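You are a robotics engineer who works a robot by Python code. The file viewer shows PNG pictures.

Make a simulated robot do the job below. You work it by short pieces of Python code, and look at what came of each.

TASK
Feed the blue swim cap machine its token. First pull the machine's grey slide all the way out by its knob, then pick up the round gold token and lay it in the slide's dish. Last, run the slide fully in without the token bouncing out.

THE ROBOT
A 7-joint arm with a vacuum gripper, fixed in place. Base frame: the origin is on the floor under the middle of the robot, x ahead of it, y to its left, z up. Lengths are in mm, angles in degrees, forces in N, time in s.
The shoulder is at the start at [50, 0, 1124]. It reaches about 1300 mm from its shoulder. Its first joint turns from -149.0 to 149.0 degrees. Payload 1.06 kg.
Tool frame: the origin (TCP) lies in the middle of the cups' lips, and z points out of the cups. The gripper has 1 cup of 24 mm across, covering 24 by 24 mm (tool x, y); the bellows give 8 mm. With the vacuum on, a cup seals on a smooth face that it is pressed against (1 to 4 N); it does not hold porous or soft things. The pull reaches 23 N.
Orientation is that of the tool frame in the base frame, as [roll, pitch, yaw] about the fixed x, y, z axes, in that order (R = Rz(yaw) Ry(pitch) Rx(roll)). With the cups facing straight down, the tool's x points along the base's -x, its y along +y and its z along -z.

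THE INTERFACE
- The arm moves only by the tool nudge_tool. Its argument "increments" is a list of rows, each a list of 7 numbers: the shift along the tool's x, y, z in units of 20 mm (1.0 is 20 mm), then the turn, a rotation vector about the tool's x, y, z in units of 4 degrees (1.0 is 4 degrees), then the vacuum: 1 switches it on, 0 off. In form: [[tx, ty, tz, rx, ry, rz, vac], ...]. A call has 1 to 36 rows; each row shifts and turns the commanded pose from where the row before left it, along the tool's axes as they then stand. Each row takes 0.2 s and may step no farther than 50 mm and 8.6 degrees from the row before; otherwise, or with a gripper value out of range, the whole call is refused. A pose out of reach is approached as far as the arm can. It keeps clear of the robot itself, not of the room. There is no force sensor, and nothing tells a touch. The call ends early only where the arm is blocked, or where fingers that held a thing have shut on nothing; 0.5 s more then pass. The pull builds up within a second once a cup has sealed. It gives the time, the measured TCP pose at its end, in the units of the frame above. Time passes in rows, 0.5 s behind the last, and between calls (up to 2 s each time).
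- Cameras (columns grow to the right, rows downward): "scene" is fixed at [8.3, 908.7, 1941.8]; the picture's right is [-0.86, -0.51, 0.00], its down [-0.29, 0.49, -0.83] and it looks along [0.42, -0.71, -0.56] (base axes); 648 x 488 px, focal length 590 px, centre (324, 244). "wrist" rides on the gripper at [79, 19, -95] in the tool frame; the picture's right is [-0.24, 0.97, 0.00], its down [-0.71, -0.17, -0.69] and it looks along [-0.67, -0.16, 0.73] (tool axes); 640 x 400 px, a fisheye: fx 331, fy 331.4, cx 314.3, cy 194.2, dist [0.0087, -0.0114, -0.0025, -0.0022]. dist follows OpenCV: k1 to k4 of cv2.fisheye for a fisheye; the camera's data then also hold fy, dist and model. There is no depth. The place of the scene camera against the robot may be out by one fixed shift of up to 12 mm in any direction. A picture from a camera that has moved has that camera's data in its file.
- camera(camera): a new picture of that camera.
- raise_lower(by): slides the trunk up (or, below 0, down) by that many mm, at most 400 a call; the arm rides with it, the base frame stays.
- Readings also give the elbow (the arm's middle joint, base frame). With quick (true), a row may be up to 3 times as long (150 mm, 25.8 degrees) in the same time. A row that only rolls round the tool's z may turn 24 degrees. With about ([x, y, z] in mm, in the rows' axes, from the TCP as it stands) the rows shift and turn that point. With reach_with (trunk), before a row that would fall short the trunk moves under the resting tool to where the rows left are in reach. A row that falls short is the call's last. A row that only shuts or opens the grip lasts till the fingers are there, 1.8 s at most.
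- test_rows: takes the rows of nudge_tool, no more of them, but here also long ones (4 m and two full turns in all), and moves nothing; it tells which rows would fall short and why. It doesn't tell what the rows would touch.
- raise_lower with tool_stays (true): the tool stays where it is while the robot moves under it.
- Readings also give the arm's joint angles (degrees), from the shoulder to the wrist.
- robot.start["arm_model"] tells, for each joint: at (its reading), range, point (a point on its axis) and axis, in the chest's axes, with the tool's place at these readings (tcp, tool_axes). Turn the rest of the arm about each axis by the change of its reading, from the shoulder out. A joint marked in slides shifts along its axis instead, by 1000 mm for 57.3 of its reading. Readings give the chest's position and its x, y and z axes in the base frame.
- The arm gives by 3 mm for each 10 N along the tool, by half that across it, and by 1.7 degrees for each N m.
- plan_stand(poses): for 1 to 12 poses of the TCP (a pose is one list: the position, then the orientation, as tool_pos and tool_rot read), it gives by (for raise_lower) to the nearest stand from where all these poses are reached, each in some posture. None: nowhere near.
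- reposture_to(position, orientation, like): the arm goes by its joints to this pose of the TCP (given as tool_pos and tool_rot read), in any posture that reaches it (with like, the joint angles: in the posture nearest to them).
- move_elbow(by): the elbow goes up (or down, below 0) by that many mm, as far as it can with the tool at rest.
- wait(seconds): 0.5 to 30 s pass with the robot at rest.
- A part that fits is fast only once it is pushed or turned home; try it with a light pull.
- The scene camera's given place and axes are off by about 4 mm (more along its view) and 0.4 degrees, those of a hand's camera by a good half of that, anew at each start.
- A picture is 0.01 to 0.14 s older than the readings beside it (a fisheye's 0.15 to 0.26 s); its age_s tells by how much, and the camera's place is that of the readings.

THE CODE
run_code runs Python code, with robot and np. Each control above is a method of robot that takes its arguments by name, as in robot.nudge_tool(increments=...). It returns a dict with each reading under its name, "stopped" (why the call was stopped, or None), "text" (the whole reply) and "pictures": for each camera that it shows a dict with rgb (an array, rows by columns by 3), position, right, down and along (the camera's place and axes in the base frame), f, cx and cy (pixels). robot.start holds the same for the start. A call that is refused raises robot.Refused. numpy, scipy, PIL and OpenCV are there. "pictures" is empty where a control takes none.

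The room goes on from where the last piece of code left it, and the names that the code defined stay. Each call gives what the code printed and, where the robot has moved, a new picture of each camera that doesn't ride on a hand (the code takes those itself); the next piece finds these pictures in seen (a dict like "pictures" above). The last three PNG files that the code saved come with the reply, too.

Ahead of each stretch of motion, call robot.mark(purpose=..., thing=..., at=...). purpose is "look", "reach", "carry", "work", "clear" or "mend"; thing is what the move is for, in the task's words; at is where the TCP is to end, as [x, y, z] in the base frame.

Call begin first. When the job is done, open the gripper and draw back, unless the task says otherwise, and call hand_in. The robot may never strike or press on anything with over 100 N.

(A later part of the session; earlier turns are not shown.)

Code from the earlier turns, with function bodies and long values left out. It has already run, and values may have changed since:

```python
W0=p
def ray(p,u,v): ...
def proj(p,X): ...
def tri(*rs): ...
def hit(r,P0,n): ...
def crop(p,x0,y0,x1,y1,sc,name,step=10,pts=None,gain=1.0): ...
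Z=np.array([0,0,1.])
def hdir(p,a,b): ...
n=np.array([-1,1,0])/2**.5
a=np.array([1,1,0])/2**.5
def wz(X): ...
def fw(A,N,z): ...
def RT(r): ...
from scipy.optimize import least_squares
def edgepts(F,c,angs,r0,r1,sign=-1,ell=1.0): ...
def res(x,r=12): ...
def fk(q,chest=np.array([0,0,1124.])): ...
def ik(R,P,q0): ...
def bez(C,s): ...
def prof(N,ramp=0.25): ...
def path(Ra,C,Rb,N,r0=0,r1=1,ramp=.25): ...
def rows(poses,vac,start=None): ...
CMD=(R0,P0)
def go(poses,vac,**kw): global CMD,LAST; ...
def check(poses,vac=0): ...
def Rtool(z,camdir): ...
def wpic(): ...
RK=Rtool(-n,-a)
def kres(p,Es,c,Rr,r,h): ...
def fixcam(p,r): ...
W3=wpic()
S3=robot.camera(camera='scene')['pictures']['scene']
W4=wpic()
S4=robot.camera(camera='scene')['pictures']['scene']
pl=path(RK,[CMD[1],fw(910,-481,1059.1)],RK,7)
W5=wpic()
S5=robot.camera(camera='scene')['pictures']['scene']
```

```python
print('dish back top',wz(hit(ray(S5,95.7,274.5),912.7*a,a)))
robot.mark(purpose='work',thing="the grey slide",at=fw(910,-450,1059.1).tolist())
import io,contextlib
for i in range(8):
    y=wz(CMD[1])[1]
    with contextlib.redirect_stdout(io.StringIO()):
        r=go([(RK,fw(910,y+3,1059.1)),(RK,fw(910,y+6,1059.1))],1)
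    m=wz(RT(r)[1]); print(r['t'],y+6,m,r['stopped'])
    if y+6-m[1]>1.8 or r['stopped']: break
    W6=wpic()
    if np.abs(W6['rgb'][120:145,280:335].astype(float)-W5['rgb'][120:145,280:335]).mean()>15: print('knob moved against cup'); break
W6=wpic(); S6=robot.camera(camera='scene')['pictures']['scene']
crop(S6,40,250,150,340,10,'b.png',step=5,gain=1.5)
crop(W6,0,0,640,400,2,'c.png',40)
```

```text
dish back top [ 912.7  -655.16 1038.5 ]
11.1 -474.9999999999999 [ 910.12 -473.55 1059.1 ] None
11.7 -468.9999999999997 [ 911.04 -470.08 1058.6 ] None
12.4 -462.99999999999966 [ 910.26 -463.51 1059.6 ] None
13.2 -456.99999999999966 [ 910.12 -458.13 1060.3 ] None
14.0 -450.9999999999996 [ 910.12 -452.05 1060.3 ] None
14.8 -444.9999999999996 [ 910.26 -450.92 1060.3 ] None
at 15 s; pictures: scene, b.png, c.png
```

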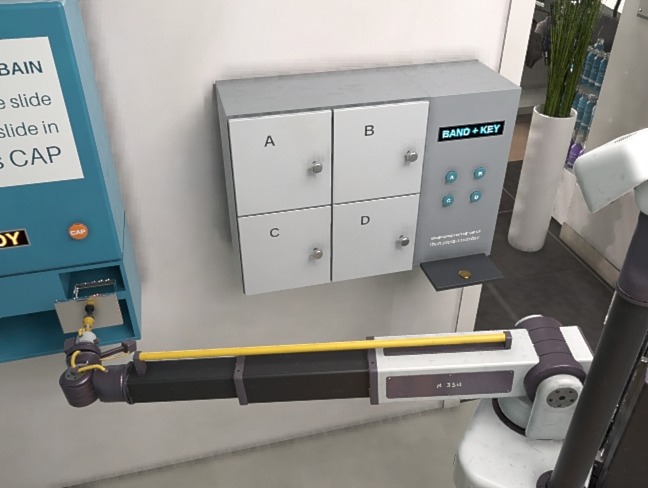

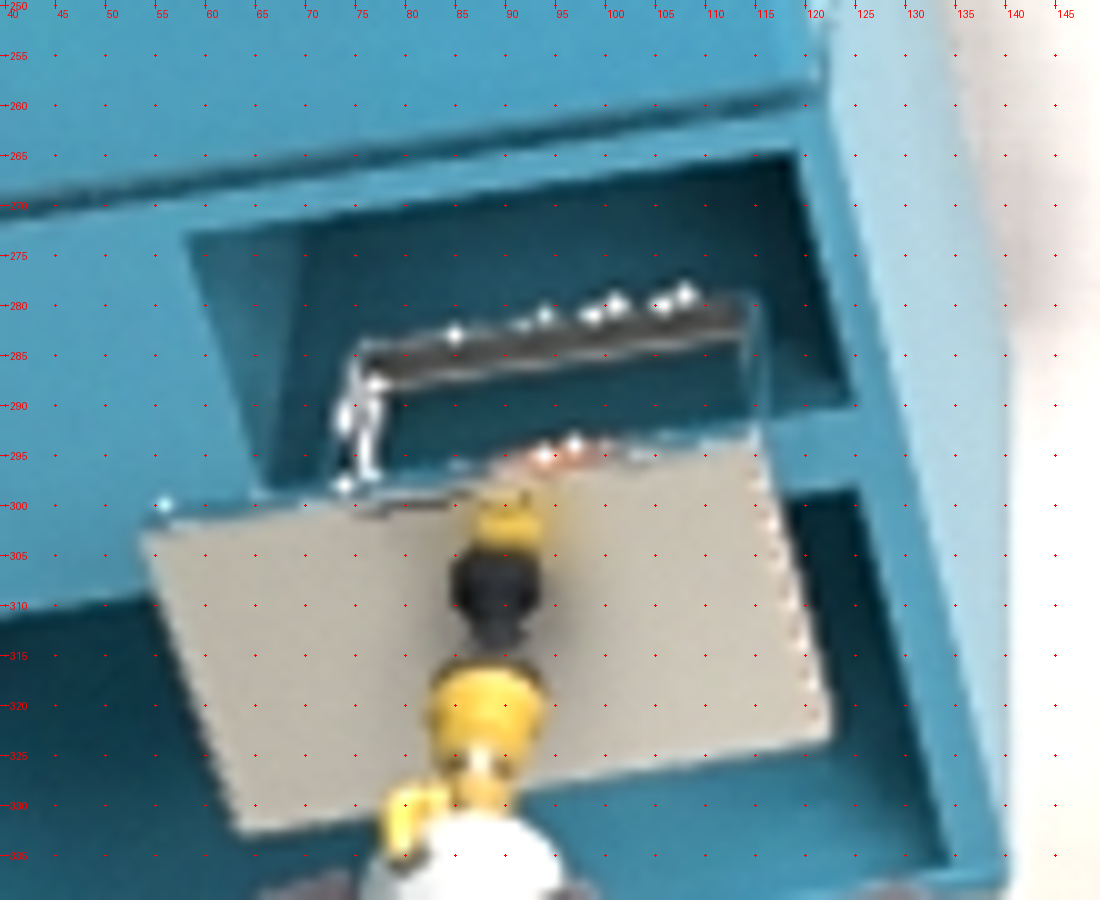

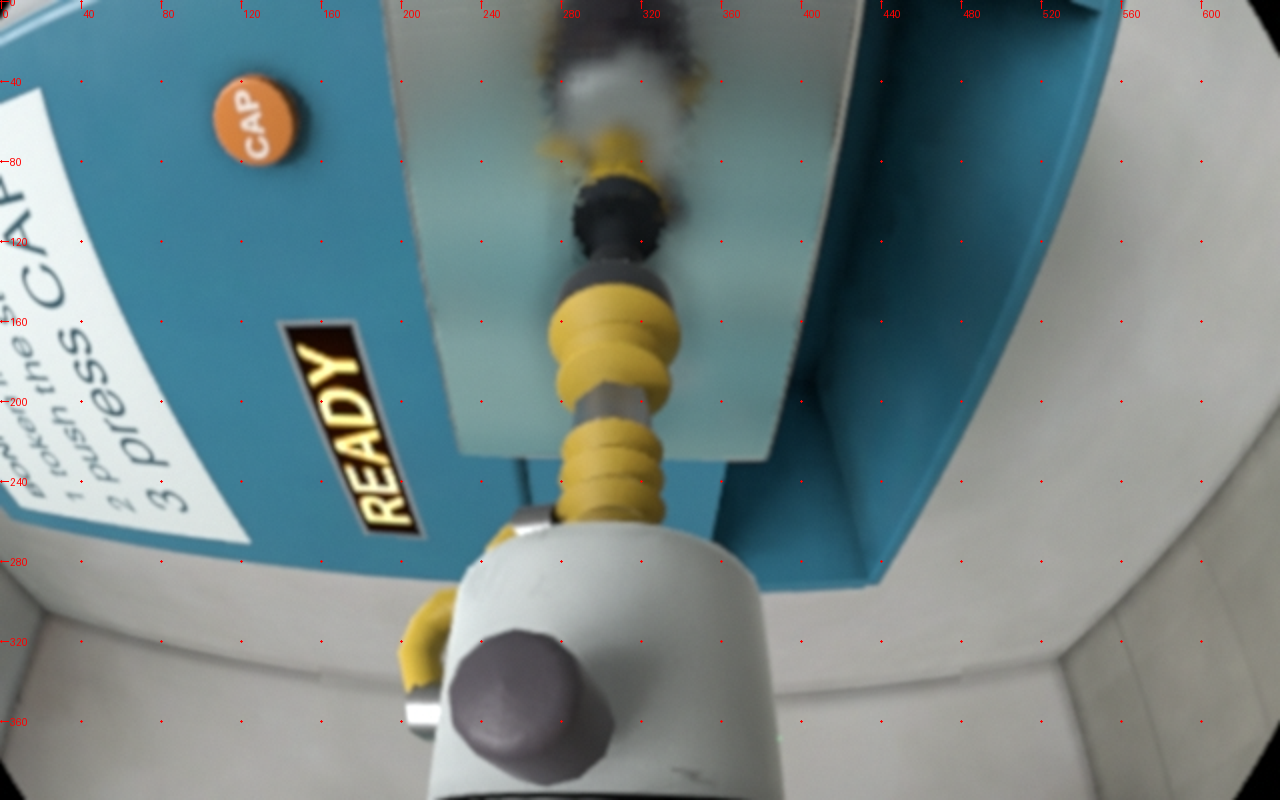

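```python
for k,uv in dict(A=(317,167.5),B=(412.5,156.5),C=(318,253),D=(404.5,241)).items(): print(k,wz(hit(ray(S6,*uv),-570*n,n)))
for N in (-600,-604):
    lb=hit(ray(S6,483.7,252.4),N*n,n); lb2=hit(ray(S6,419.5,262.8),N*n,n); print(wz(lb),wz(lb2),wz(hit(ray(S6,504,276),lb,Z)),wz(hit(ray(S6,436,287.5),lb,Z)),wz(hit(ray(S6,464.3,273.3),lb+3*Z,Z)))
RD=Rtool(-Z,-a)
pl=path(RK,[CMD[1],fw(905,-350,1062),fw(620,-420,1090),fw(200,-520,1110),fw(-47,-535,1085),fw(-47,-521,1010)],RD,30,r0=.06,r1=.75,ramp=.2)
check(pl)
```

```text
A [ 356.54 -570.   1310.82]
B [ 118.14 -570.   1310.44]
C [ 355.58 -570.   1065.66]
D [ 118.54 -570.   1063.27]
[-144.75 -600.    959.74] [  53.55 -600.    958.44] [-146.47 -483.85  959.74] [  53.82 -483.16  959.74] [ -44.51 -518.46  962.74]
[-147.32 -604.    956.57] [  51.62 -604.    955.26] [-149.04 -487.47  956.57] [  51.9  -486.78  956.57] [ -46.75 -522.21  959.57]
[ 909. -440. 1059.] wrist [ 909. -247. 1059.] cam [ 828. -345. 1061.] [-31.  86.  13.  11. -91. -76. -11.] 5.1 0.0
[ 903. -426. 1060.] wrist [ 903. -233. 1060.] cam [ 822. -331. 1062.] [-32.  86.  13.  11. -91. -77. -11.] 14.9 0.0
[ 883. -413. 1062.] wrist [ 883. -220. 1062.] cam [ 802. -318. 1065.] [-33.  86.  12.  10. -91. -78. -11.] 23.7 0.0
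[ 853. -407. 1065.] wrist [ 853. -214. 1072.] cam [ 772. -312. 1071.] [-33.  86.  11.   9. -89. -78. -12.] 31.1 1.9
[ 817. -405. 1068.] wrist [ 817. -213. 1091.] cam [ 736. -311. 1081.] [-32.  88.  10.   8. -84. -77. -14.] 36.3 4.7
[ 778. -407. 1071.] wrist [ 778. -218. 1110.] cam [ 697. -314. 1093.] [-31.  89.   9.   7. -78. -76. -17.] 39.0 5.0
[ 739. -410. 1074.] wrist [ 739. -226. 1130.] cam [ 658. -320. 1104.] [-30.  90.   8.   6. -73. -76. -20.] 39.3 5.1
[ 700. -415. 1077.] wrist [ 700. -236. 1148.] cam [ 619. -328. 1114.] [-28.  92.   7.   5. -67. -75. -23.] 39.3 5.1
[ 661. -421. 1079.] wrist [ 661. -248. 1166.] cam [ 580. -337. 1124.] [-26.  94.   6.   4. -61. -75. -27.] 39.3 5.1
[ 622. -427. 1081.] wrist [ 622. -263. 1183.] cam [ 541. -347. 1133.] [-24.  95.   5.   3. -55. -75. -31.] 39.3 5.1
[ 584. -433. 1083.] wrist [ 584. -279. 1199.] cam [ 502. -358. 1142.] [-21.  97.   5.   2. -49. -76. -36.] 39.3 5.1
[ 545. -440. 1084.] wrist [ 545. -296. 1214.] cam [ 464. -371. 1150.] [-18.  99.   4.   2. -43. -77. -40.] 39.3 5.1
[ 506. -446. 1086.] wrist [ 506. -315. 1227.] cam [ 425. -383. 1157.] [-14. 101.   3.   1. -37. -78. -45.] 39.3 5.1
[ 467. -453. 1087.] wrist [ 467. -335. 1239.] cam [ 386. -397. 1163.] [-10. 102.   3.   1. -31. -80. -50.] 39.3 5.1
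[ 429. -460. 1087.] wrist [ 429. -356. 1250.] cam [ 347. -411. 1169.] [ -6. 104.   2.   0. -25. -83. -56.] 39.3 5.1
[ 390. -467. 1088.] wrist [ 390. -378. 1259.] cam [ 309. -425. 1173.] [ -1. 105.   2.  -0. -19. -86. -61.] 39.3 5.1
[ 351. -474. 1088.] wrist [ 351. -400. 1266.] cam [ 270. -440. 1177.] [  4. 106.   2.  -0. -14. -89. -66.] 39.3 5.1
[ 312. -481. 1088.] wrist [ 312. -423. 1272.] cam [ 231. -454. 1179.] [  9. 107.   2.  -1. -10. -93. -71.] 39.3 5.1
[ 274. -487. 1087.] wrist [ 274. -446. 1275.] cam [ 192. -469. 1180.] [ 15. 108.   2.  -1.  -6. -97. -76.] 39.3 5.1
[ 235. -494. 1086.] wrist [ 235. -470. 1277.] cam [ 154. -484. 1180.] [  20.  108.    2.   -0.   -3. -101.  -81.] 39.3 5.1
[ 196. -500. 1084.] wrist [ 196. -493. 1277.] cam [ 115. -499. 1179.] [  26.  107.    2.   -0.   -1. -105.  -86.] 39.3 5.1
[ 157. -506. 1081.] wrist [ 157. -506. 1274.] cam [  76. -508. 1176.] [  30.  107.    2.   -0.   -0. -107.  -90.] 39.3 2.1
[ 119. -511. 1077.] wrist [ 119. -511. 1270.] cam [  37. -513. 1172.] [  35.  107.    2.   -0.   -0. -107.  -95.] 39.3 0.0
[  80. -516. 1072.] wrist [  80. -516. 1265.] cam [  -1. -518. 1167.] [  40.  106.    2.   -0.   -0. -106. -100.] 39.3 0.0
[  42. -520. 1065.] wrist [  42. -520. 1258.] cam [ -39. -523. 1160.] [  44.  105.    2.   -0.   -0. -105. -104.] 39.0 0.0
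[   7. -523. 1056.] wrist [   7. -523. 1249.] cam [ -74. -526. 1151.] [  48.  104.    2.   -0.   -0. -104. -108.] 36.3 0.0
[ -22. -525. 1043.] wrist [ -22. -525. 1236.] cam [-103. -527. 1138.] [  52.  103.    2.   -0.   -0. -103. -112.] 31.2 0.0
[ -40. -524. 1028.] wrist [ -40. -524. 1221.] cam [-121. -526. 1123.] [  54.  101.    2.   -0.   -0. -101. -114.] 23.8 0.0
[ -47. -522. 1015.] wrist [ -47. -522. 1208.] cam [-128. -524. 1110.] [  55.  100.    2.   -1.   -0. -100. -115.] 14.9 0.0
[ -47. -521. 1010.] wrist [ -47. -521. 1203.] cam [-128. -523. 1105.] [  55.   99.    2.   -1.   -0.  -99. -115.] 5.1 0.0
every row is in reach
at 15 s; pictures: scene
```

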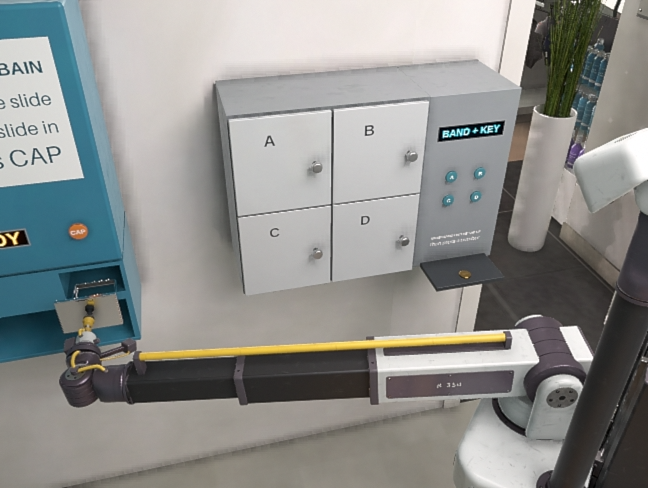

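```python
W0c=fixcam(W0,robot.start)
X,e=tri(ray(S6,232.5,249),ray(W0c,131.5,112)); print(wz(X),e)
print(wz(hit(ray(S6,244.5,294),X,Z)), wz(hit(ray(W0c,165,0),X,Z)))
print('machine back',wz(hit(ray(S6,140.5,284),851*Z,Z)))
crop(S6,205,70,330,305,5,'a.png')
pl=path(RK,[CMD[1],fw(905,-350,1060),fw(620,-420,1060),fw(200,-515,1065),fw(-47,-528,1055),fw(-46,-520,1005)],RD,29,r0=.06,r1=.75,ramp=.2)
check(pl)
```

```text
[ 548.65 -860.53  919.88] [5.1, 5.1]
[ 548.04 -631.92  919.88] [ 540.71 -689.04  919.88]
machine back [ 835.21 -841.22  851.  ]
[ 909. -440. 1059.] wrist [ 909. -247. 1059.] cam [ 828. -345. 1061.] [-31.  86.  13.  11. -91. -76. -11.] 5.4 0.0
[ 902. -426. 1059.] wrist [ 902. -233. 1059.] cam [ 821. -331. 1061.] [-32.  86.  13.  11. -91. -77. -11.] 15.7 0.0
[ 881. -413. 1060.] wrist [ 881. -220. 1060.] cam [ 800. -318. 1062.] [-33.  86.  12.  10. -91. -78. -11.] 24.9 0.0
[ 849. -406. 1060.] wrist [ 849. -213. 1068.] cam [ 768. -311. 1066.] [-33.  86.  11.   9. -88. -78. -12.] 32.5 2.5
[ 812. -405. 1060.] wrist [ 812. -214. 1085.] cam [ 730. -311. 1074.] [-32.  87.  10.   8. -83. -77. -14.] 37.6 4.9
[ 772. -407. 1060.] wrist [ 772. -219. 1102.] cam [ 690. -315. 1083.] [-31.  88.   9.   7. -77. -76. -16.] 40.0 5.2
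[ 732. -411. 1060.] wrist [ 732. -227. 1120.] cam [ 650. -321. 1091.] [-30.  90.   8.   6. -72. -75. -19.] 40.1 5.3
[ 692. -415. 1060.] wrist [ 692. -238. 1136.] cam [ 611. -329. 1100.] [-28.  91.   7.   5. -66. -75. -23.] 40.1 5.3
[ 652. -421. 1060.] wrist [ 652. -251. 1152.] cam [ 571. -338. 1107.] [-26.  92.   6.   4. -60. -74. -27.] 40.1 5.3
[ 612. -427. 1060.] wrist [ 612. -266. 1167.] cam [ 531. -349. 1115.] [-23.  94.   5.   3. -53. -74. -31.] 40.1 5.3
[ 573. -433. 1060.] wrist [ 573. -283. 1182.] cam [ 492. -361. 1122.] [-20.  96.   4.   2. -47. -75. -35.] 40.1 5.3
[ 533. -440. 1060.] wrist [ 533. -301. 1195.] cam [ 452. -373. 1128.] [-17.  97.   4.   1. -41. -76. -40.] 40.1 5.3
[ 494. -446. 1060.] wrist [ 494. -321. 1207.] cam [ 412. -386. 1133.] [-13.  99.   3.   1. -34. -77. -46.] 40.1 5.3
[ 454. -453. 1059.] wrist [ 454. -342. 1217.] cam [ 373. -400. 1138.] [ -9. 100.   2.   0. -28. -79. -51.] 40.1 5.3
[ 415. -460. 1059.] wrist [ 415. -364. 1226.] cam [ 333. -414. 1142.] [ -4. 102.   2.  -0. -22. -82. -56.] 40.1 5.3
[ 375. -467. 1058.] wrist [ 375. -386. 1234.] cam [ 294. -429. 1146.] [  1. 103.   2.  -1. -17. -85. -62.] 40.1 5.3
[ 335. -473. 1058.] wrist [ 335. -409. 1240.] cam [ 254. -444. 1148.] [  6. 104.   1.  -1. -12. -88. -67.] 40.1 5.3
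[ 296. -480. 1057.] wrist [ 296. -433. 1244.] cam [ 215. -459. 1149.] [ 12. 104.   1.  -1.  -8. -92. -73.] 40.1 5.3
[ 256. -487. 1056.] wrist [ 256. -456. 1246.] cam [ 175. -474. 1150.] [ 17. 104.   1.  -1.  -4. -96. -78.] 40.1 5.3
[ 217. -493. 1054.] wrist [ 217. -480. 1247.] cam [ 136. -489. 1149.] [  23.  104.    2.   -1.   -1. -101.  -83.] 40.1 5.3
[ 177. -499. 1052.] wrist [ 177. -499. 1245.] cam [  96. -501. 1147.] [  28.  104.    2.   -1.   -0. -104.  -88.] 40.1 3.7
[ 137. -504. 1050.] wrist [ 137. -504. 1243.] cam [  56. -507. 1145.] [  33.  104.    2.   -1.   -0. -104.  -93.] 40.1 0.0
[  98. -510. 1047.] wrist [  98. -510. 1240.] cam [  17. -512. 1142.] [  37.  104.    1.   -1.   -0. -104.  -97.] 40.1 0.0
[  58. -515. 1043.] wrist [  58. -515. 1236.] cam [ -23. -517. 1138.] [  42.  103.    1.   -1.   -0. -103. -102.] 40.0 0.0
[  21. -518. 1037.] wrist [  21. -518. 1230.] cam [ -60. -520. 1132.] [  47.  102.    2.   -1.   -0. -102. -107.] 37.7 0.0
[ -10. -521. 1030.] wrist [ -10. -521. 1223.] cam [ -92. -523. 1125.] [  50.  101.    2.   -1.   -0. -102. -110.] 32.6 0.0
[ -34. -522. 1021.] wrist [ -34. -522. 1214.] cam [-115. -524. 1116.] [  53.  100.    2.   -1.   -0. -100. -113.] 25.1 0.0
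[ -45. -521. 1010.] wrist [ -45. -521. 1203.] cam [-126. -523. 1105.] [  54.   99.    2.   -1.   -0.  -99. -114.] 15.6 0.0
[ -46. -520. 1005.] wrist [ -46. -520. 1198.] cam [-127. -522. 1100.] [  55.   99.    2.   -1.   -0.  -99. -115.] 5.4 0.0
every row is in reach
at 15 s; pictures: scene, a.png
```

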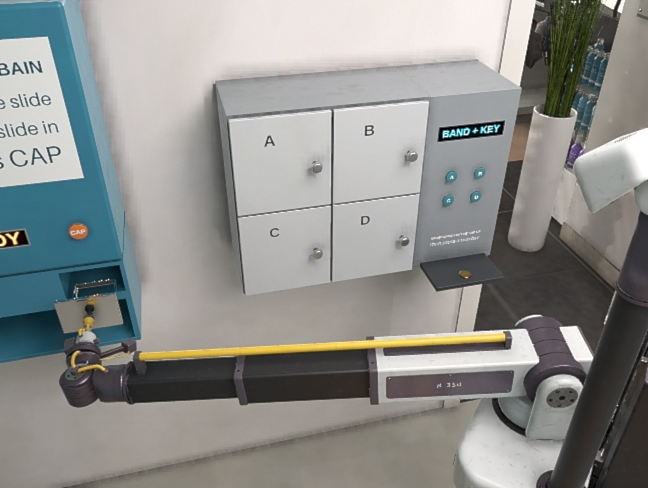

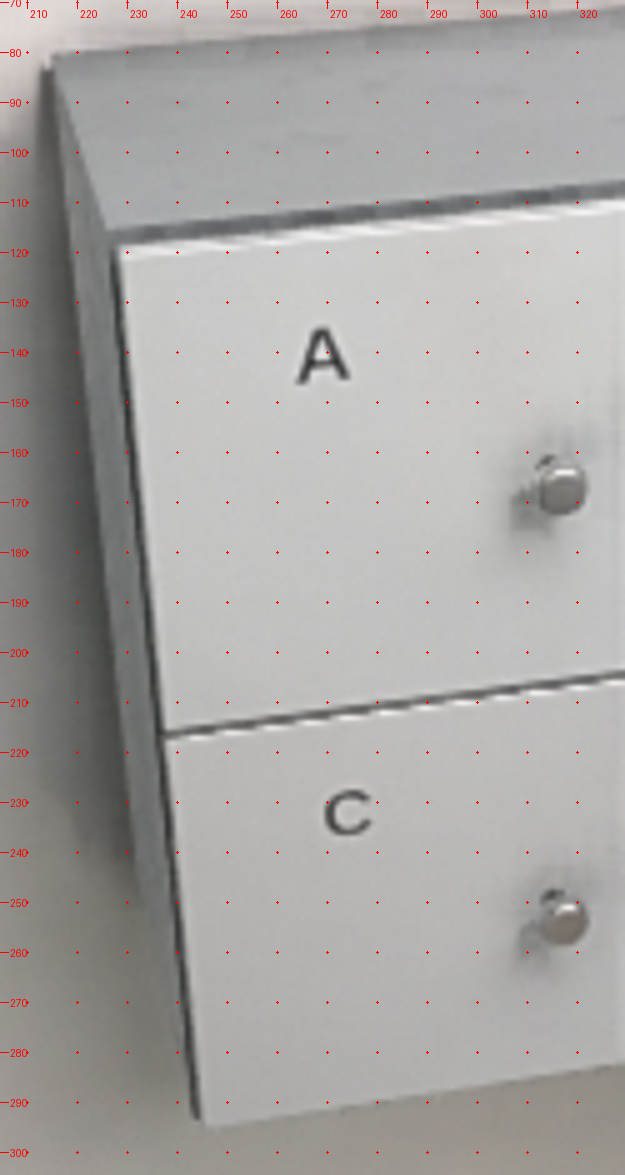

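```python
robot.mark(purpose='clear',thing="the grey slide's knob",at=fw(910,-448,1059.1).tolist())
r=go([(RK,fw(910,-448,1059.1))]*3,[1,0,0])
pl=path(RK,[CMD[1],fw(905,-350,1060),fw(620,-420,1060),fw(200,-520,1065),fw(-49,-532,1055),fw(-49,-525,1003)],RD,29,r0=.06,r1=.75,ramp=.2)
robot.mark(purpose='reach',thing="the round gold token",at=pl[-1][1].tolist())
r=go(pl,0)
W7=wpic(); S7=robot.camera(camera='scene')['pictures']['scene']
crop(S7,40,250,150,340,10,'a.png',step=5,gain=1.5)
crop(S7,400,150,540,305,7,'b.png',pts=proj(S7,[W7['P']]))
crop(W7,0,0,640,400,2,'c.png',40)
```

```text
t: 16.7
tool_pos: [959.7, 326.6, 1060.3]
tool_rot: [-90.1, -15.1, -135.2]
joint angles: [-30.9, 86.0, 13.2, 11.0, -90.9, -76.0, -11.0]
elbow: [735.6, 410.4, 1067.7]
joints allow a turn about the tool's z of: [180.0, -160.0]
trunk travel left (down, up): [-619.0, 91.0]
chest position: [1.0, 0.4, 1124.2]
chest axes: [[1.0, -0.0002, 0.0], [0.0002, 1.0, -0.0001], [0.0, 0.0001, 1.0]]
stopped None wall [ 909.55 -447.67 1060.3 ] err [-0.45  0.33  1.2 ] [-0.    0.14 -0.23]
t: 22.8
tool_pos: [336.7, -406.7, 1004.1]
tool_rot: [-180.0, 0.1, -119.9]
joint angles: [54.8, 98.3, 0.9, 0.4, 0.1, -98.4, -114.9]
elbow: [281.8, -326.1, 1185.3]
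joints allow a turn about the tool's z of: [280.0, -50.0]
trunk travel left (down, up): [-619.0, 91.0]
chest position: [1.0, 0.1, 1124.2]
chest axes: [[1.0, 0.0, 0.0], [0.0, 1.0, 0.0001], [0.0, -0.0001, 1.0]]
stopped None wall [ -49.5  -525.66 1004.1 ] err [-0.5  -0.66  1.1 ] [ 0.09 -0.05  0.1 ]
at 23 s; pictures: scene, a.png, b.png, c.png
```

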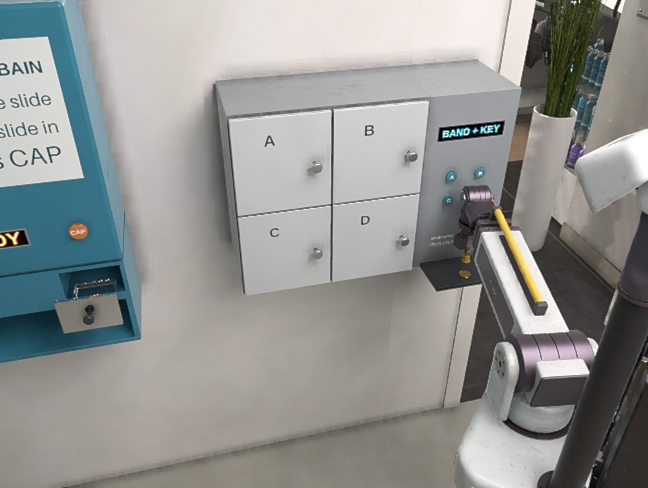

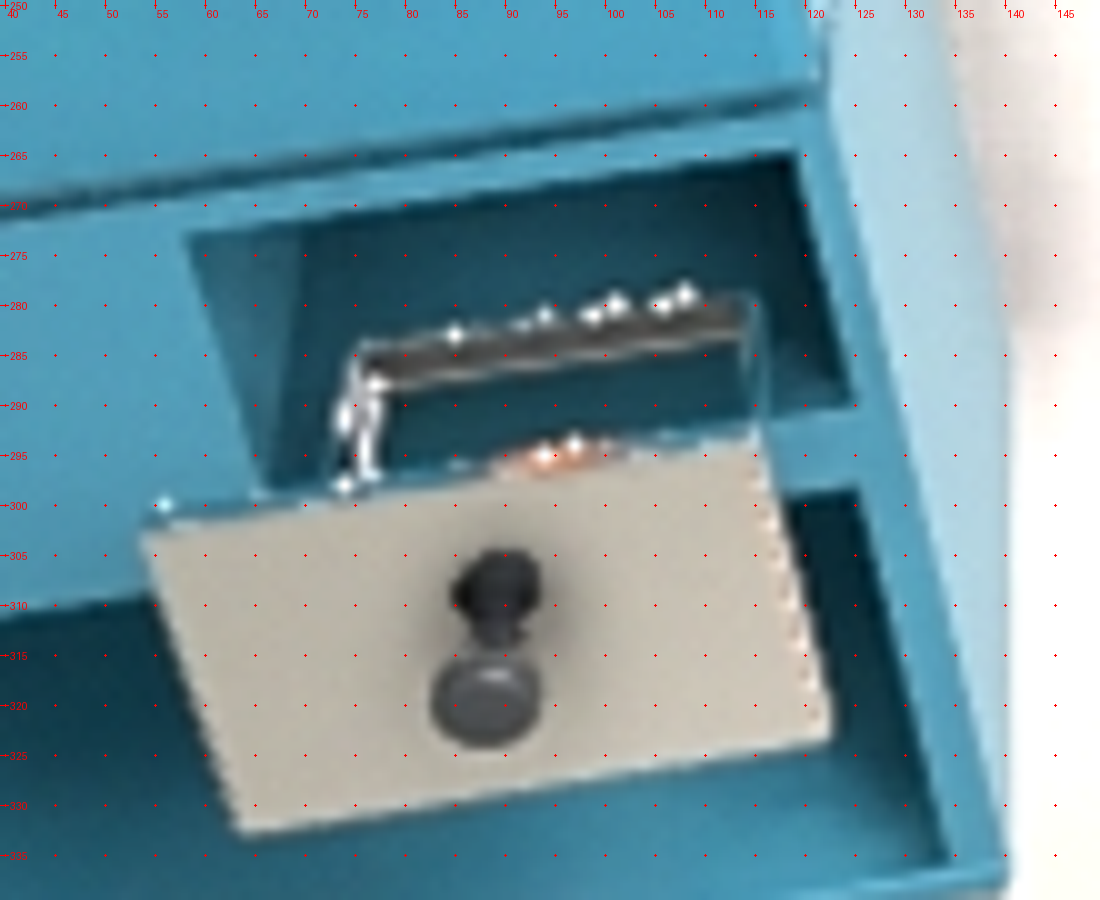

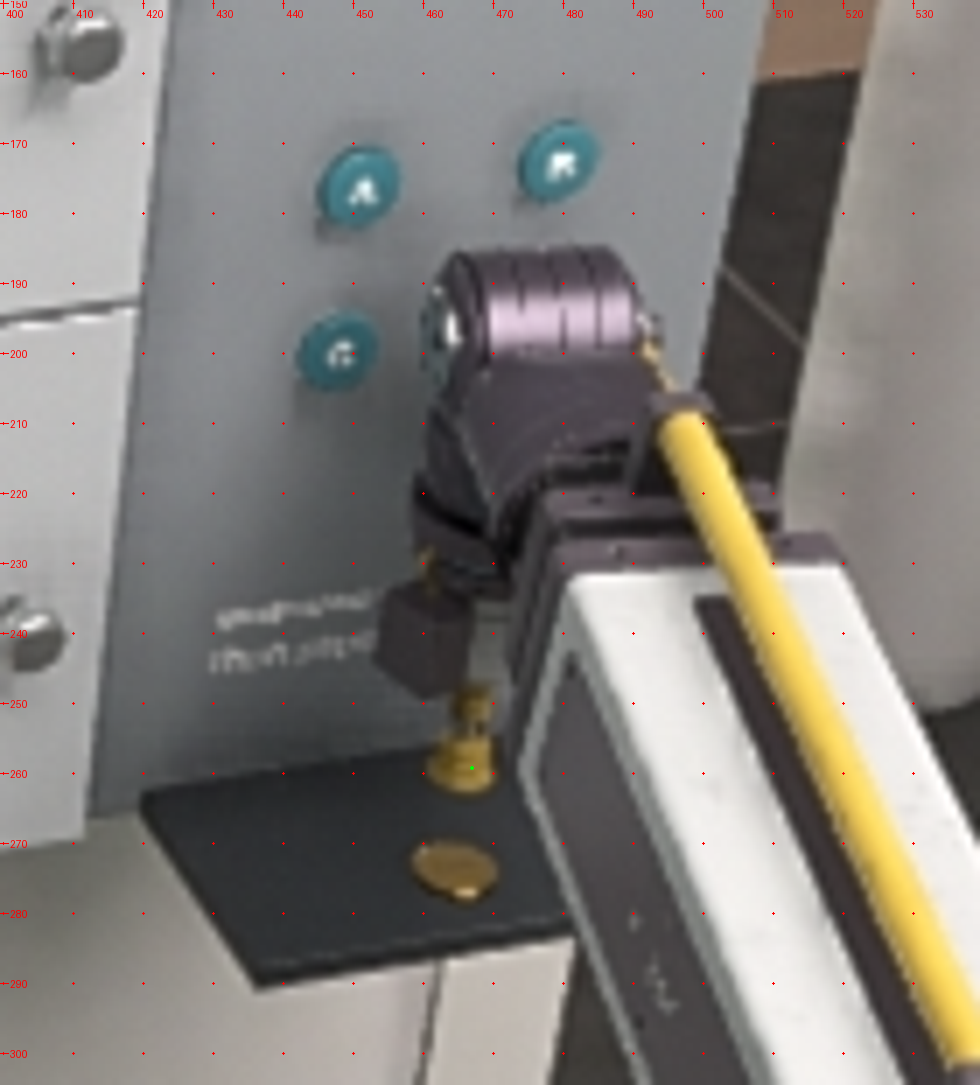

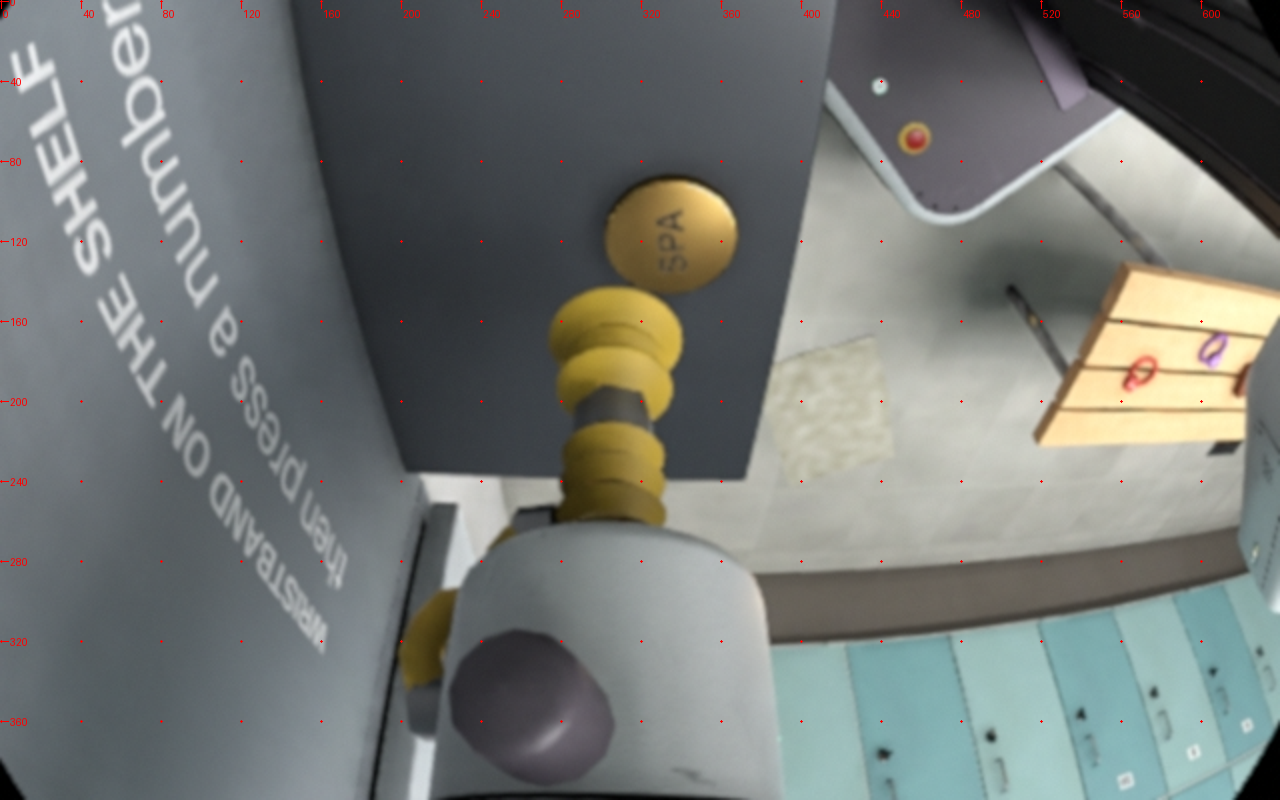

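```python
I=W7['rgb'].astype(float); F=I[...,0]-I[...,2]*.5
E7=edgepts(F,np.array([335.,116.5]),np.radians(np.r_[np.linspace(-220,100,50)]),27,39,ell=.87)
print('tcp in scene',proj(S7,W7['P']))
for z in (955,960,965,970,975):
    Q=np.array([hit(ray(W7,*e),z*Z,Z) for e in E7])
    f=least_squares(lambda x:np.linalg.norm(Q[:,:2]-x[:2],axis=1)-x[2],[*Q.mean(0)[:2],15])
    C=np.r_[f.x[:2],z]; print(wz(C),f.x[2],np.std(f.fun),proj(S7,C))
for u,v in (((419.5,262.8),(202,235)),((436,287.5),(372,238.5))):
    X,e=tri(ray(S7,u[0]+1.4,u[1]),ray(W7,*v)); print(wz(X),e)
crop(W7,285,75,385,160,10,'a.png',pts=E7)
crop(S7,450,245,480,285,25,'b.png',step=5,pts=proj(S7,[W7['P']]),gain=1.4)
```

```text
tcp in scene [466.87 259.28]
[ -43.21 -512.41  955.  ] 16.61240302045027 0.1214683122249536 [464.45 276.87]
[ -46.13 -512.85  960.  ] 16.039436790640845 0.11727883760080544 [465.6  275.17]
[ -49.05 -513.29  965.  ] 15.466470560832164 0.11308936297665464 [466.76 273.46]
[ -51.96 -513.73  970.  ] 14.893504331026598 0.10889988835250043 [467.92 271.74]
[ -54.88 -514.18  975.  ] 14.320538101217196 0.10471041372834303 [469.08 270.02]
[  48.87 -600.24  956.94] [0.4, 0.4]
[  48.66 -481.97  958.02] [1.8, 1.8]
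at 23 s; pictures: a.png, b.png
```

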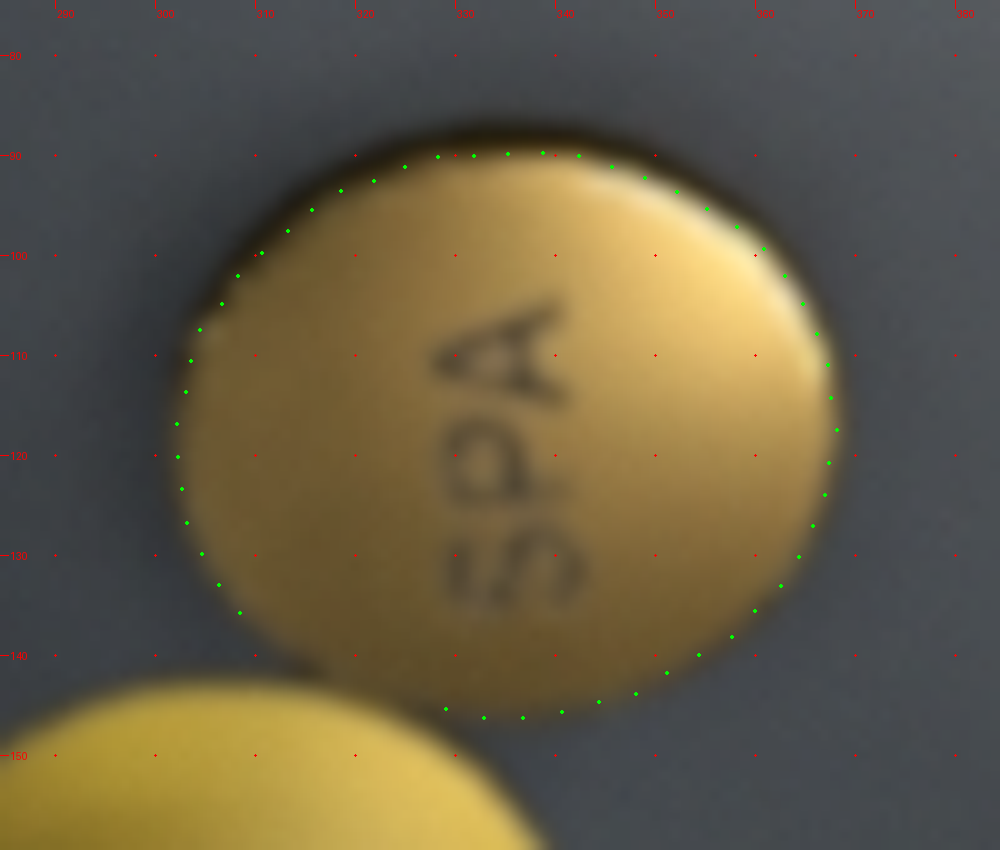

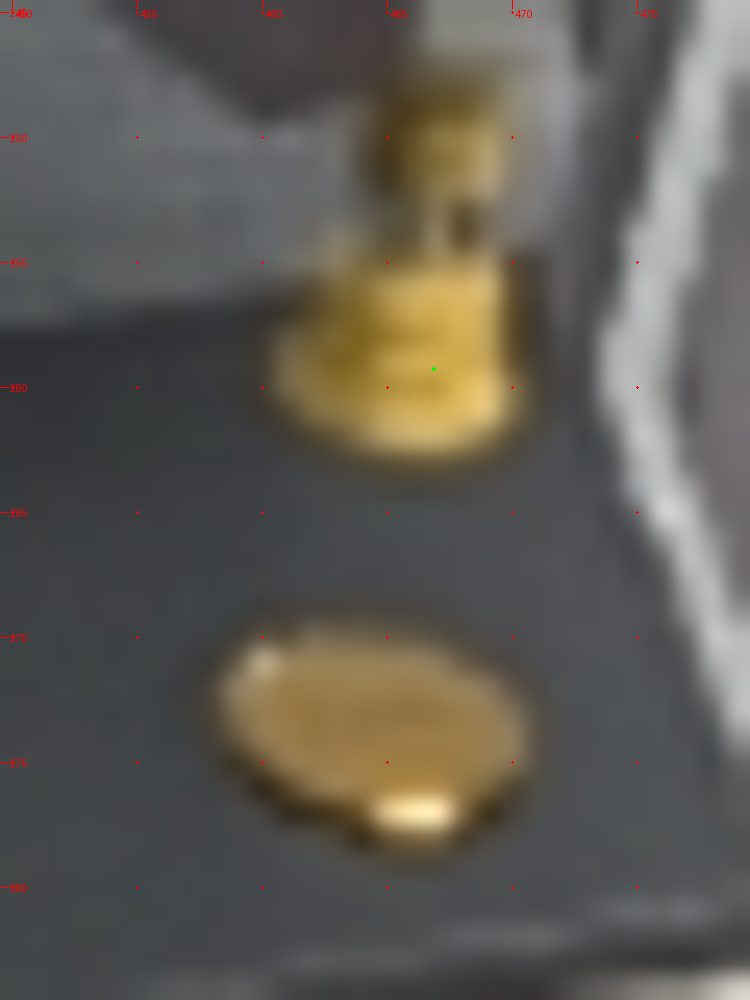

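```python
pl=path(RD,[CMD[1],fw(-48,-513,992),fw(-48,-513,970)],RD,4)+[(RD,fw(-48,-513,z)) for z in (966,963,961,961,961)]
print(robot.test_rows(increments=rows(pl,1))['text'])
robot.mark(purpose='reach',thing="the round gold token",at=pl[-1][1].tolist())
r=go(pl,[0,0,0,0,1,1,1,1,1])
W8=wpic(); S8=robot.camera(camera='scene')['pictures']['scene']
crop(S8,450,245,480,285,20,'b.png',step=5,pts=proj(S8,[W8['P']]),gain=1.4)
crop(W8,240,110,380,240,7,'c.png',10)
```

```text
every row is in reach
t: 24.7
tool_pos: [328.9, -397.7, 967.7]
tool_rot: [-180.0, 0.0, -119.9]
joint angles: [54.9, 94.1, 0.3, 0.1, 0.0, -94.2, -114.9]
elbow: [272.1, -318.2, 1151.1]
joints allow a turn about the tool's z of: [280.0, -50.0]
trunk travel left (down, up): [-619.0, 91.0]
chest position: [0.5, 0.9, 1124.3]
chest axes: [[1.0, 0.0, 0.0005], [0.0, 1.0, -0.0007], [-0.0005, 0.0007, 1.0]]
stopped None wall [ -48.65 -513.78  967.7 ] err [-0.65 -0.78  6.7 ] [-0.  -0.   0.1]
at 25 s; pictures: scene, b.png, c.png
```

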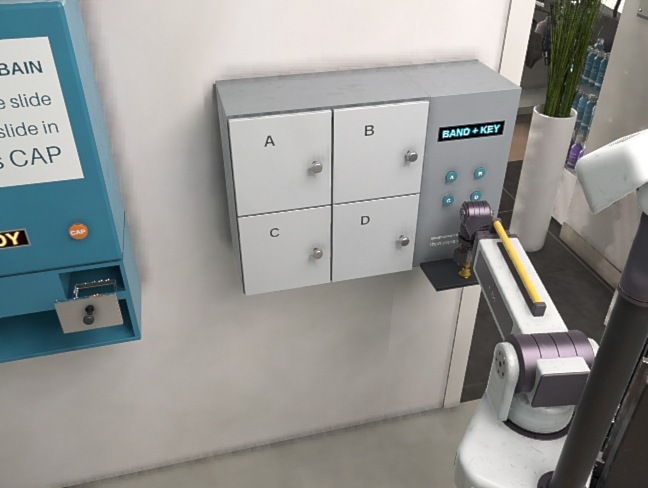

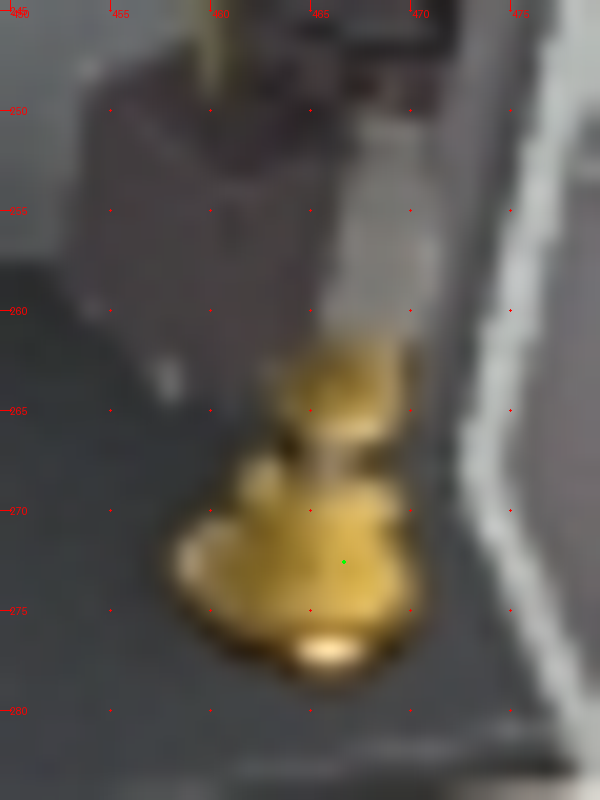

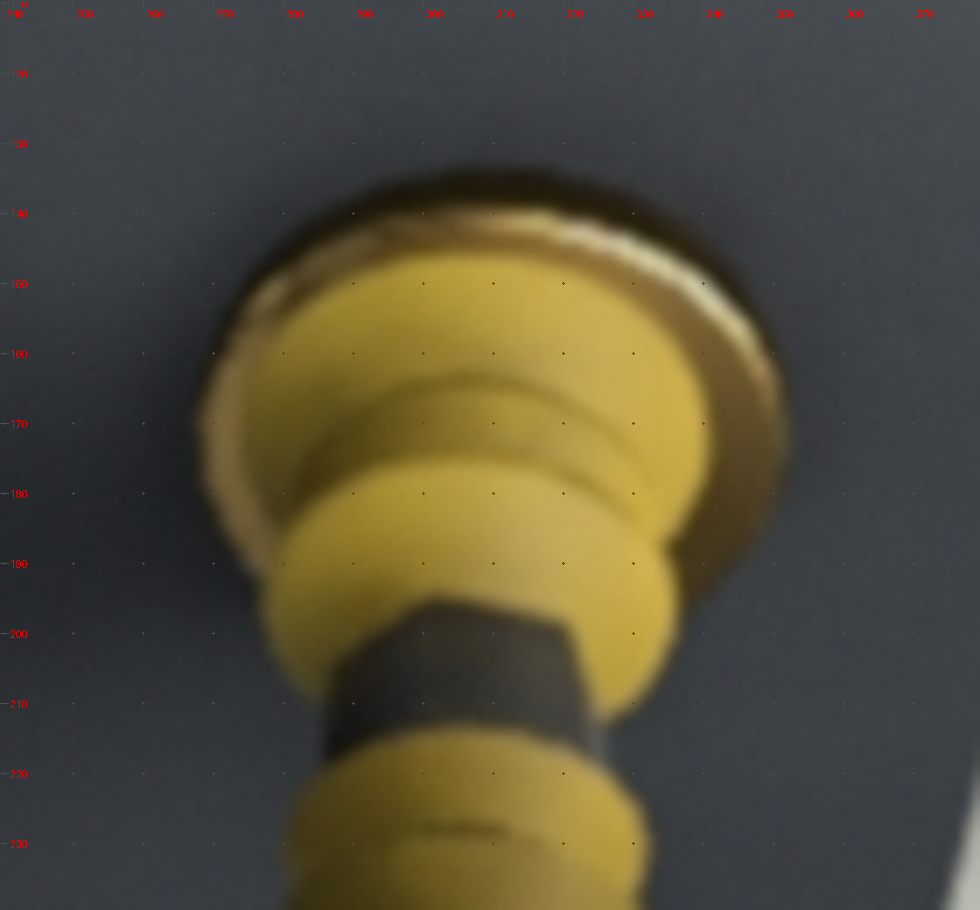

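```python
pl=[(RD,fw(-48,-513,966)),(RD,fw(-48,-513,976)),(RD,fw(-47,-513.5,990)),(RD,fw(-44,-514,1000))]
robot.mark(purpose='carry',thing="the round gold token",at=pl[-1][1].tolist())
r=go(pl,1)
W9=wpic()
crop(W9,0,0,640,400,2,'c.png',40)
def Rtilt(t):
    t=np.radians(t); return Rtool(-Z*np.cos(t)-n*np.sin(t),-a)
RP=Rtilt(5)
pl=path(RD,[CMD[1],fw(-20,-525,1060),fw(200,-490,1040),fw(500,-440,1090),fw(750,-530,1135),fw(895,-533,1110)],RP,28,r0=.2,r1=.8,ramp=.2)
check(pl,1)
```

```text
t: 25.9
tool_pos: [333.4, -394.1, 1001.0]
tool_rot: [179.9, 0.0, -119.9]
joint angles: [54.5, 98.3, 0.4, 0.2, 0.0, -98.3, -114.5]
elbow: [273.1, -316.6, 1180.0]
joints allow a turn about the tool's z of: [280.0, -50.0]
trunk travel left (down, up): [-619.0, 91.0]
chest position: [1.0, 0.2, 1124.2]
chest axes: [[1.0, 0.0, 0.0], [0.0, 1.0, 0.0], [0.0, 0.0, 1.0]]
stopped None wall [ -42.92 -514.42 1001.  ] err [ 1.08 -0.42  1.  ] [0.05 0.09 0.1 ]
[ -41. -515. 1005.] wrist [ -41. -515. 1198.] cam [-123. -517. 1100.] [  54.   99.    0.    0.   -0.  -99. -114.] 5.6 0.0
[ -29. -516. 1016.] wrist [ -29. -516. 1209.] cam [-111. -518. 1111.] [  53.  100.    0.    0.   -0. -100. -113.] 16.2 0.0
[  -6. -515. 1026.] wrist [  -6. -515. 1219.] cam [ -87. -517. 1121.] [  50.  101.    0.    0.   -0. -101. -110.] 25.7 0.0
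[  26. -512. 1034.] wrist [  26. -512. 1227.] cam [ -55. -514. 1129.] [  46.  102.    0.    0.   -0. -102. -106.] 33.2 0.0
[  64. -508. 1041.] wrist [  64. -508. 1234.] cam [ -18. -511. 1136.] [  42.  103.    0.    0.   -0. -103. -102.] 38.1 0.0
[ 103. -504. 1046.] wrist [ 103. -504. 1239.] cam [  22. -507. 1141.] [  37.  104.    0.    0.   -0. -104.  -97.] 40.0 0.0
[ 143. -501. 1051.] wrist [ 143. -501. 1244.] cam [  61. -503. 1146.] [  32.  104.    0.    0.   -0. -104.  -92.] 40.0 0.1
[ 182. -497. 1055.] wrist [ 182. -496. 1248.] cam [ 101. -499. 1150.] [  27.  104.    1.    0.   -0. -104.  -87.] 40.0 0.3
[ 222. -494. 1059.] wrist [ 222. -492. 1252.] cam [ 141. -495. 1154.] [  23.  105.    1.    1.   -0. -104.  -83.] 40.0 0.3
[ 262. -492. 1064.] wrist [ 262. -488. 1257.] cam [ 180. -492. 1159.] [  18.  105.    1.    1.   -1. -104.  -79.] 40.0 0.3
[ 301. -490. 1068.] wrist [ 301. -485. 1261.] cam [ 220. -490. 1163.] [  14.  105.    2.    2.   -1. -103.  -75.] 40.0 0.3
[ 341. -489. 1072.] wrist [ 341. -482. 1265.] cam [ 260. -488. 1167.] [  11.  105.    2.    2.   -1. -103.  -71.] 40.0 0.3
[ 381. -488. 1077.] wrist [ 381. -481. 1270.] cam [ 300. -486. 1172.] [   7.  104.    3.    3.   -1. -103.  -68.] 40.0 0.3
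[ 421. -488. 1082.] wrist [ 421. -480. 1274.] cam [ 339. -486. 1177.] [   4.  104.    4.    4.   -2. -102.  -64.] 40.0 0.3
[ 460. -489. 1086.] wrist [ 460. -479. 1279.] cam [ 379. -486. 1181.] [   1.  104.    5.    4.   -2. -102.  -62.] 40.0 0.3
[ 500. -490. 1091.] wrist [ 500. -479. 1283.] cam [ 419. -487. 1186.] [  -1.  104.    5.    5.   -2. -102.  -59.] 40.0 0.3
[ 540. -492. 1095.] wrist [ 540. -480. 1288.] cam [ 458. -489. 1190.] [  -4.  104.    6.    6.   -3. -101.  -57.] 40.0 0.3
[ 579. -495. 1100.] wrist [ 579. -482. 1292.] cam [ 498. -491. 1195.] [  -6.  103.    7.    7.   -3. -101.  -55.] 40.0 0.3
[ 619. -499. 1104.] wrist [ 619. -485. 1296.] cam [ 538. -494. 1199.] [  -7.  103.    8.    8.   -3. -101.  -53.] 40.0 0.3
[ 658. -503. 1108.] wrist [ 658. -488. 1300.] cam [ 577. -498. 1203.] [  -9.  103.    9.    9.   -4. -100.  -52.] 40.0 0.3
[ 698. -508. 1111.] wrist [ 698. -492. 1303.] cam [ 617. -502. 1206.] [ -10.  103.   10.   10.   -4. -100.  -50.] 40.0 0.3
[ 738. -514. 1114.] wrist [ 738. -497. 1306.] cam [ 656. -508. 1209.] [-12. 102.  11.  11.  -4. -99. -49.] 40.0 0.1
[ 777. -520. 1116.] wrist [ 777. -503. 1308.] cam [ 696. -514. 1210.] [-13. 102.  12.  12.  -4. -99. -48.] 40.0 0.0
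[ 815. -525. 1116.] wrist [ 815. -508. 1308.] cam [ 734. -519. 1211.] [-14. 101.  13.  13.  -4. -99. -47.] 38.1 0.0
[ 848. -529. 1115.] wrist [ 848. -513. 1307.] cam [ 766. -523. 1210.] [-15. 101.  14.  14.  -4. -98. -46.] 33.3 0.0
[ 873. -532. 1113.] wrist [ 873. -515. 1305.] cam [ 792. -526. 1208.] [-15. 101.  14.  14.  -4. -98. -46.] 25.8 0.0
[ 889. -533. 1111.] wrist [ 889. -516. 1303.] cam [ 808. -527. 1206.] [-16. 100.  15.  15.  -4. -98. -45.] 16.3 0.0
[ 895. -533. 1110.] wrist [ 895. -516. 1302.] cam [ 814. -527. 1205.] [-16. 100.  15.  15.  -4. -98. -45.] 5.6 0.0
every row is in reach
at 26 s; pictures: scene, c.png
```

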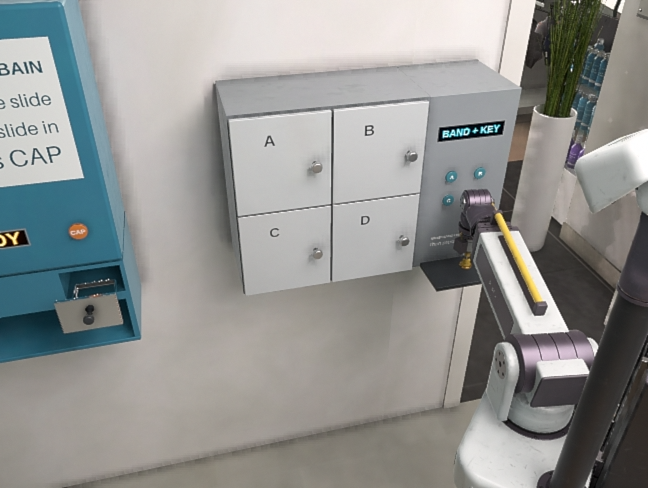

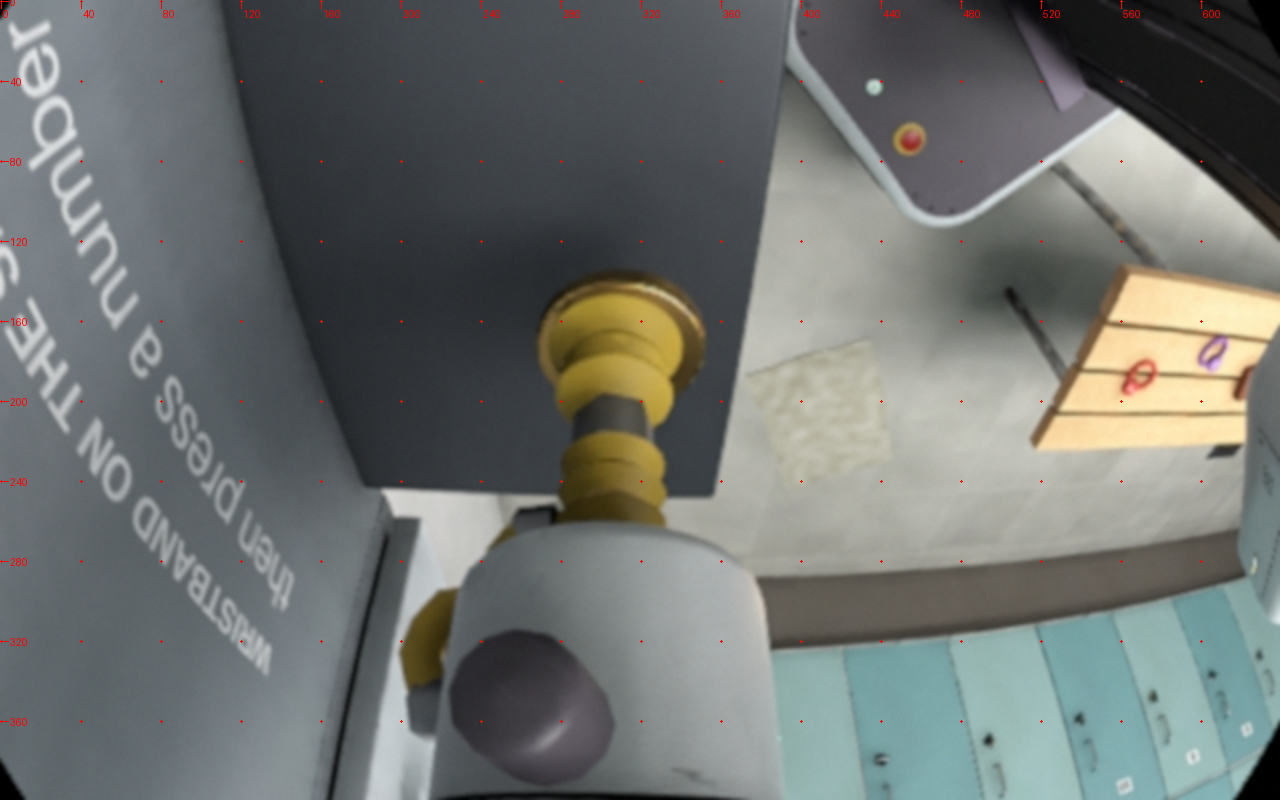

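```python
pl=path(RD,[CMD[1],fw(-20,-527,1055),fw(200,-492,1035),fw(500,-440,1090),fw(750,-530,1135),fw(895,-533,1105)],RP,28,r0=.2,r1=.8,ramp=.2)
robot.mark(purpose='carry',thing="the round gold token",at=pl[-1][1].tolist())
r=go(pl,1)
W10=wpic(); S10=robot.camera(camera='scene')['pictures']['scene']
crop(S10,30,160,160,340,7,'a.png',step=10,gain=1.3,pts=proj(S10,[W10['P']]))
crop(W10,0,0,640,400,3,'c.png',20)
```

```text
t: 31.9
tool_pos: [1010.5, 255.7, 1106.6]
tool_rot: [-175.2, -1.0, -120.1]
joint angles: [-15.7, 100.0, 15.0, 14.8, -4.2, -97.5, -44.8]
elbow: [903.8, 241.8, 1282.8]
joints allow a turn about the tool's z of: [210.0, -120.0]
trunk travel left (down, up): [-619.0, 91.0]
chest position: [1.0, 0.3, 1124.2]
chest axes: [[1.0, 0.0, 0.0], [0.0, 1.0, -0.0001], [0.0, 0.0001, 1.0]]
stopped None wall [ 895.34 -533.72 1106.6 ] err [ 0.34 -0.72  1.6 ] [ 0.27 -0.12 -0.05]
at 32 s; pictures: scene, a.png, c.png
```

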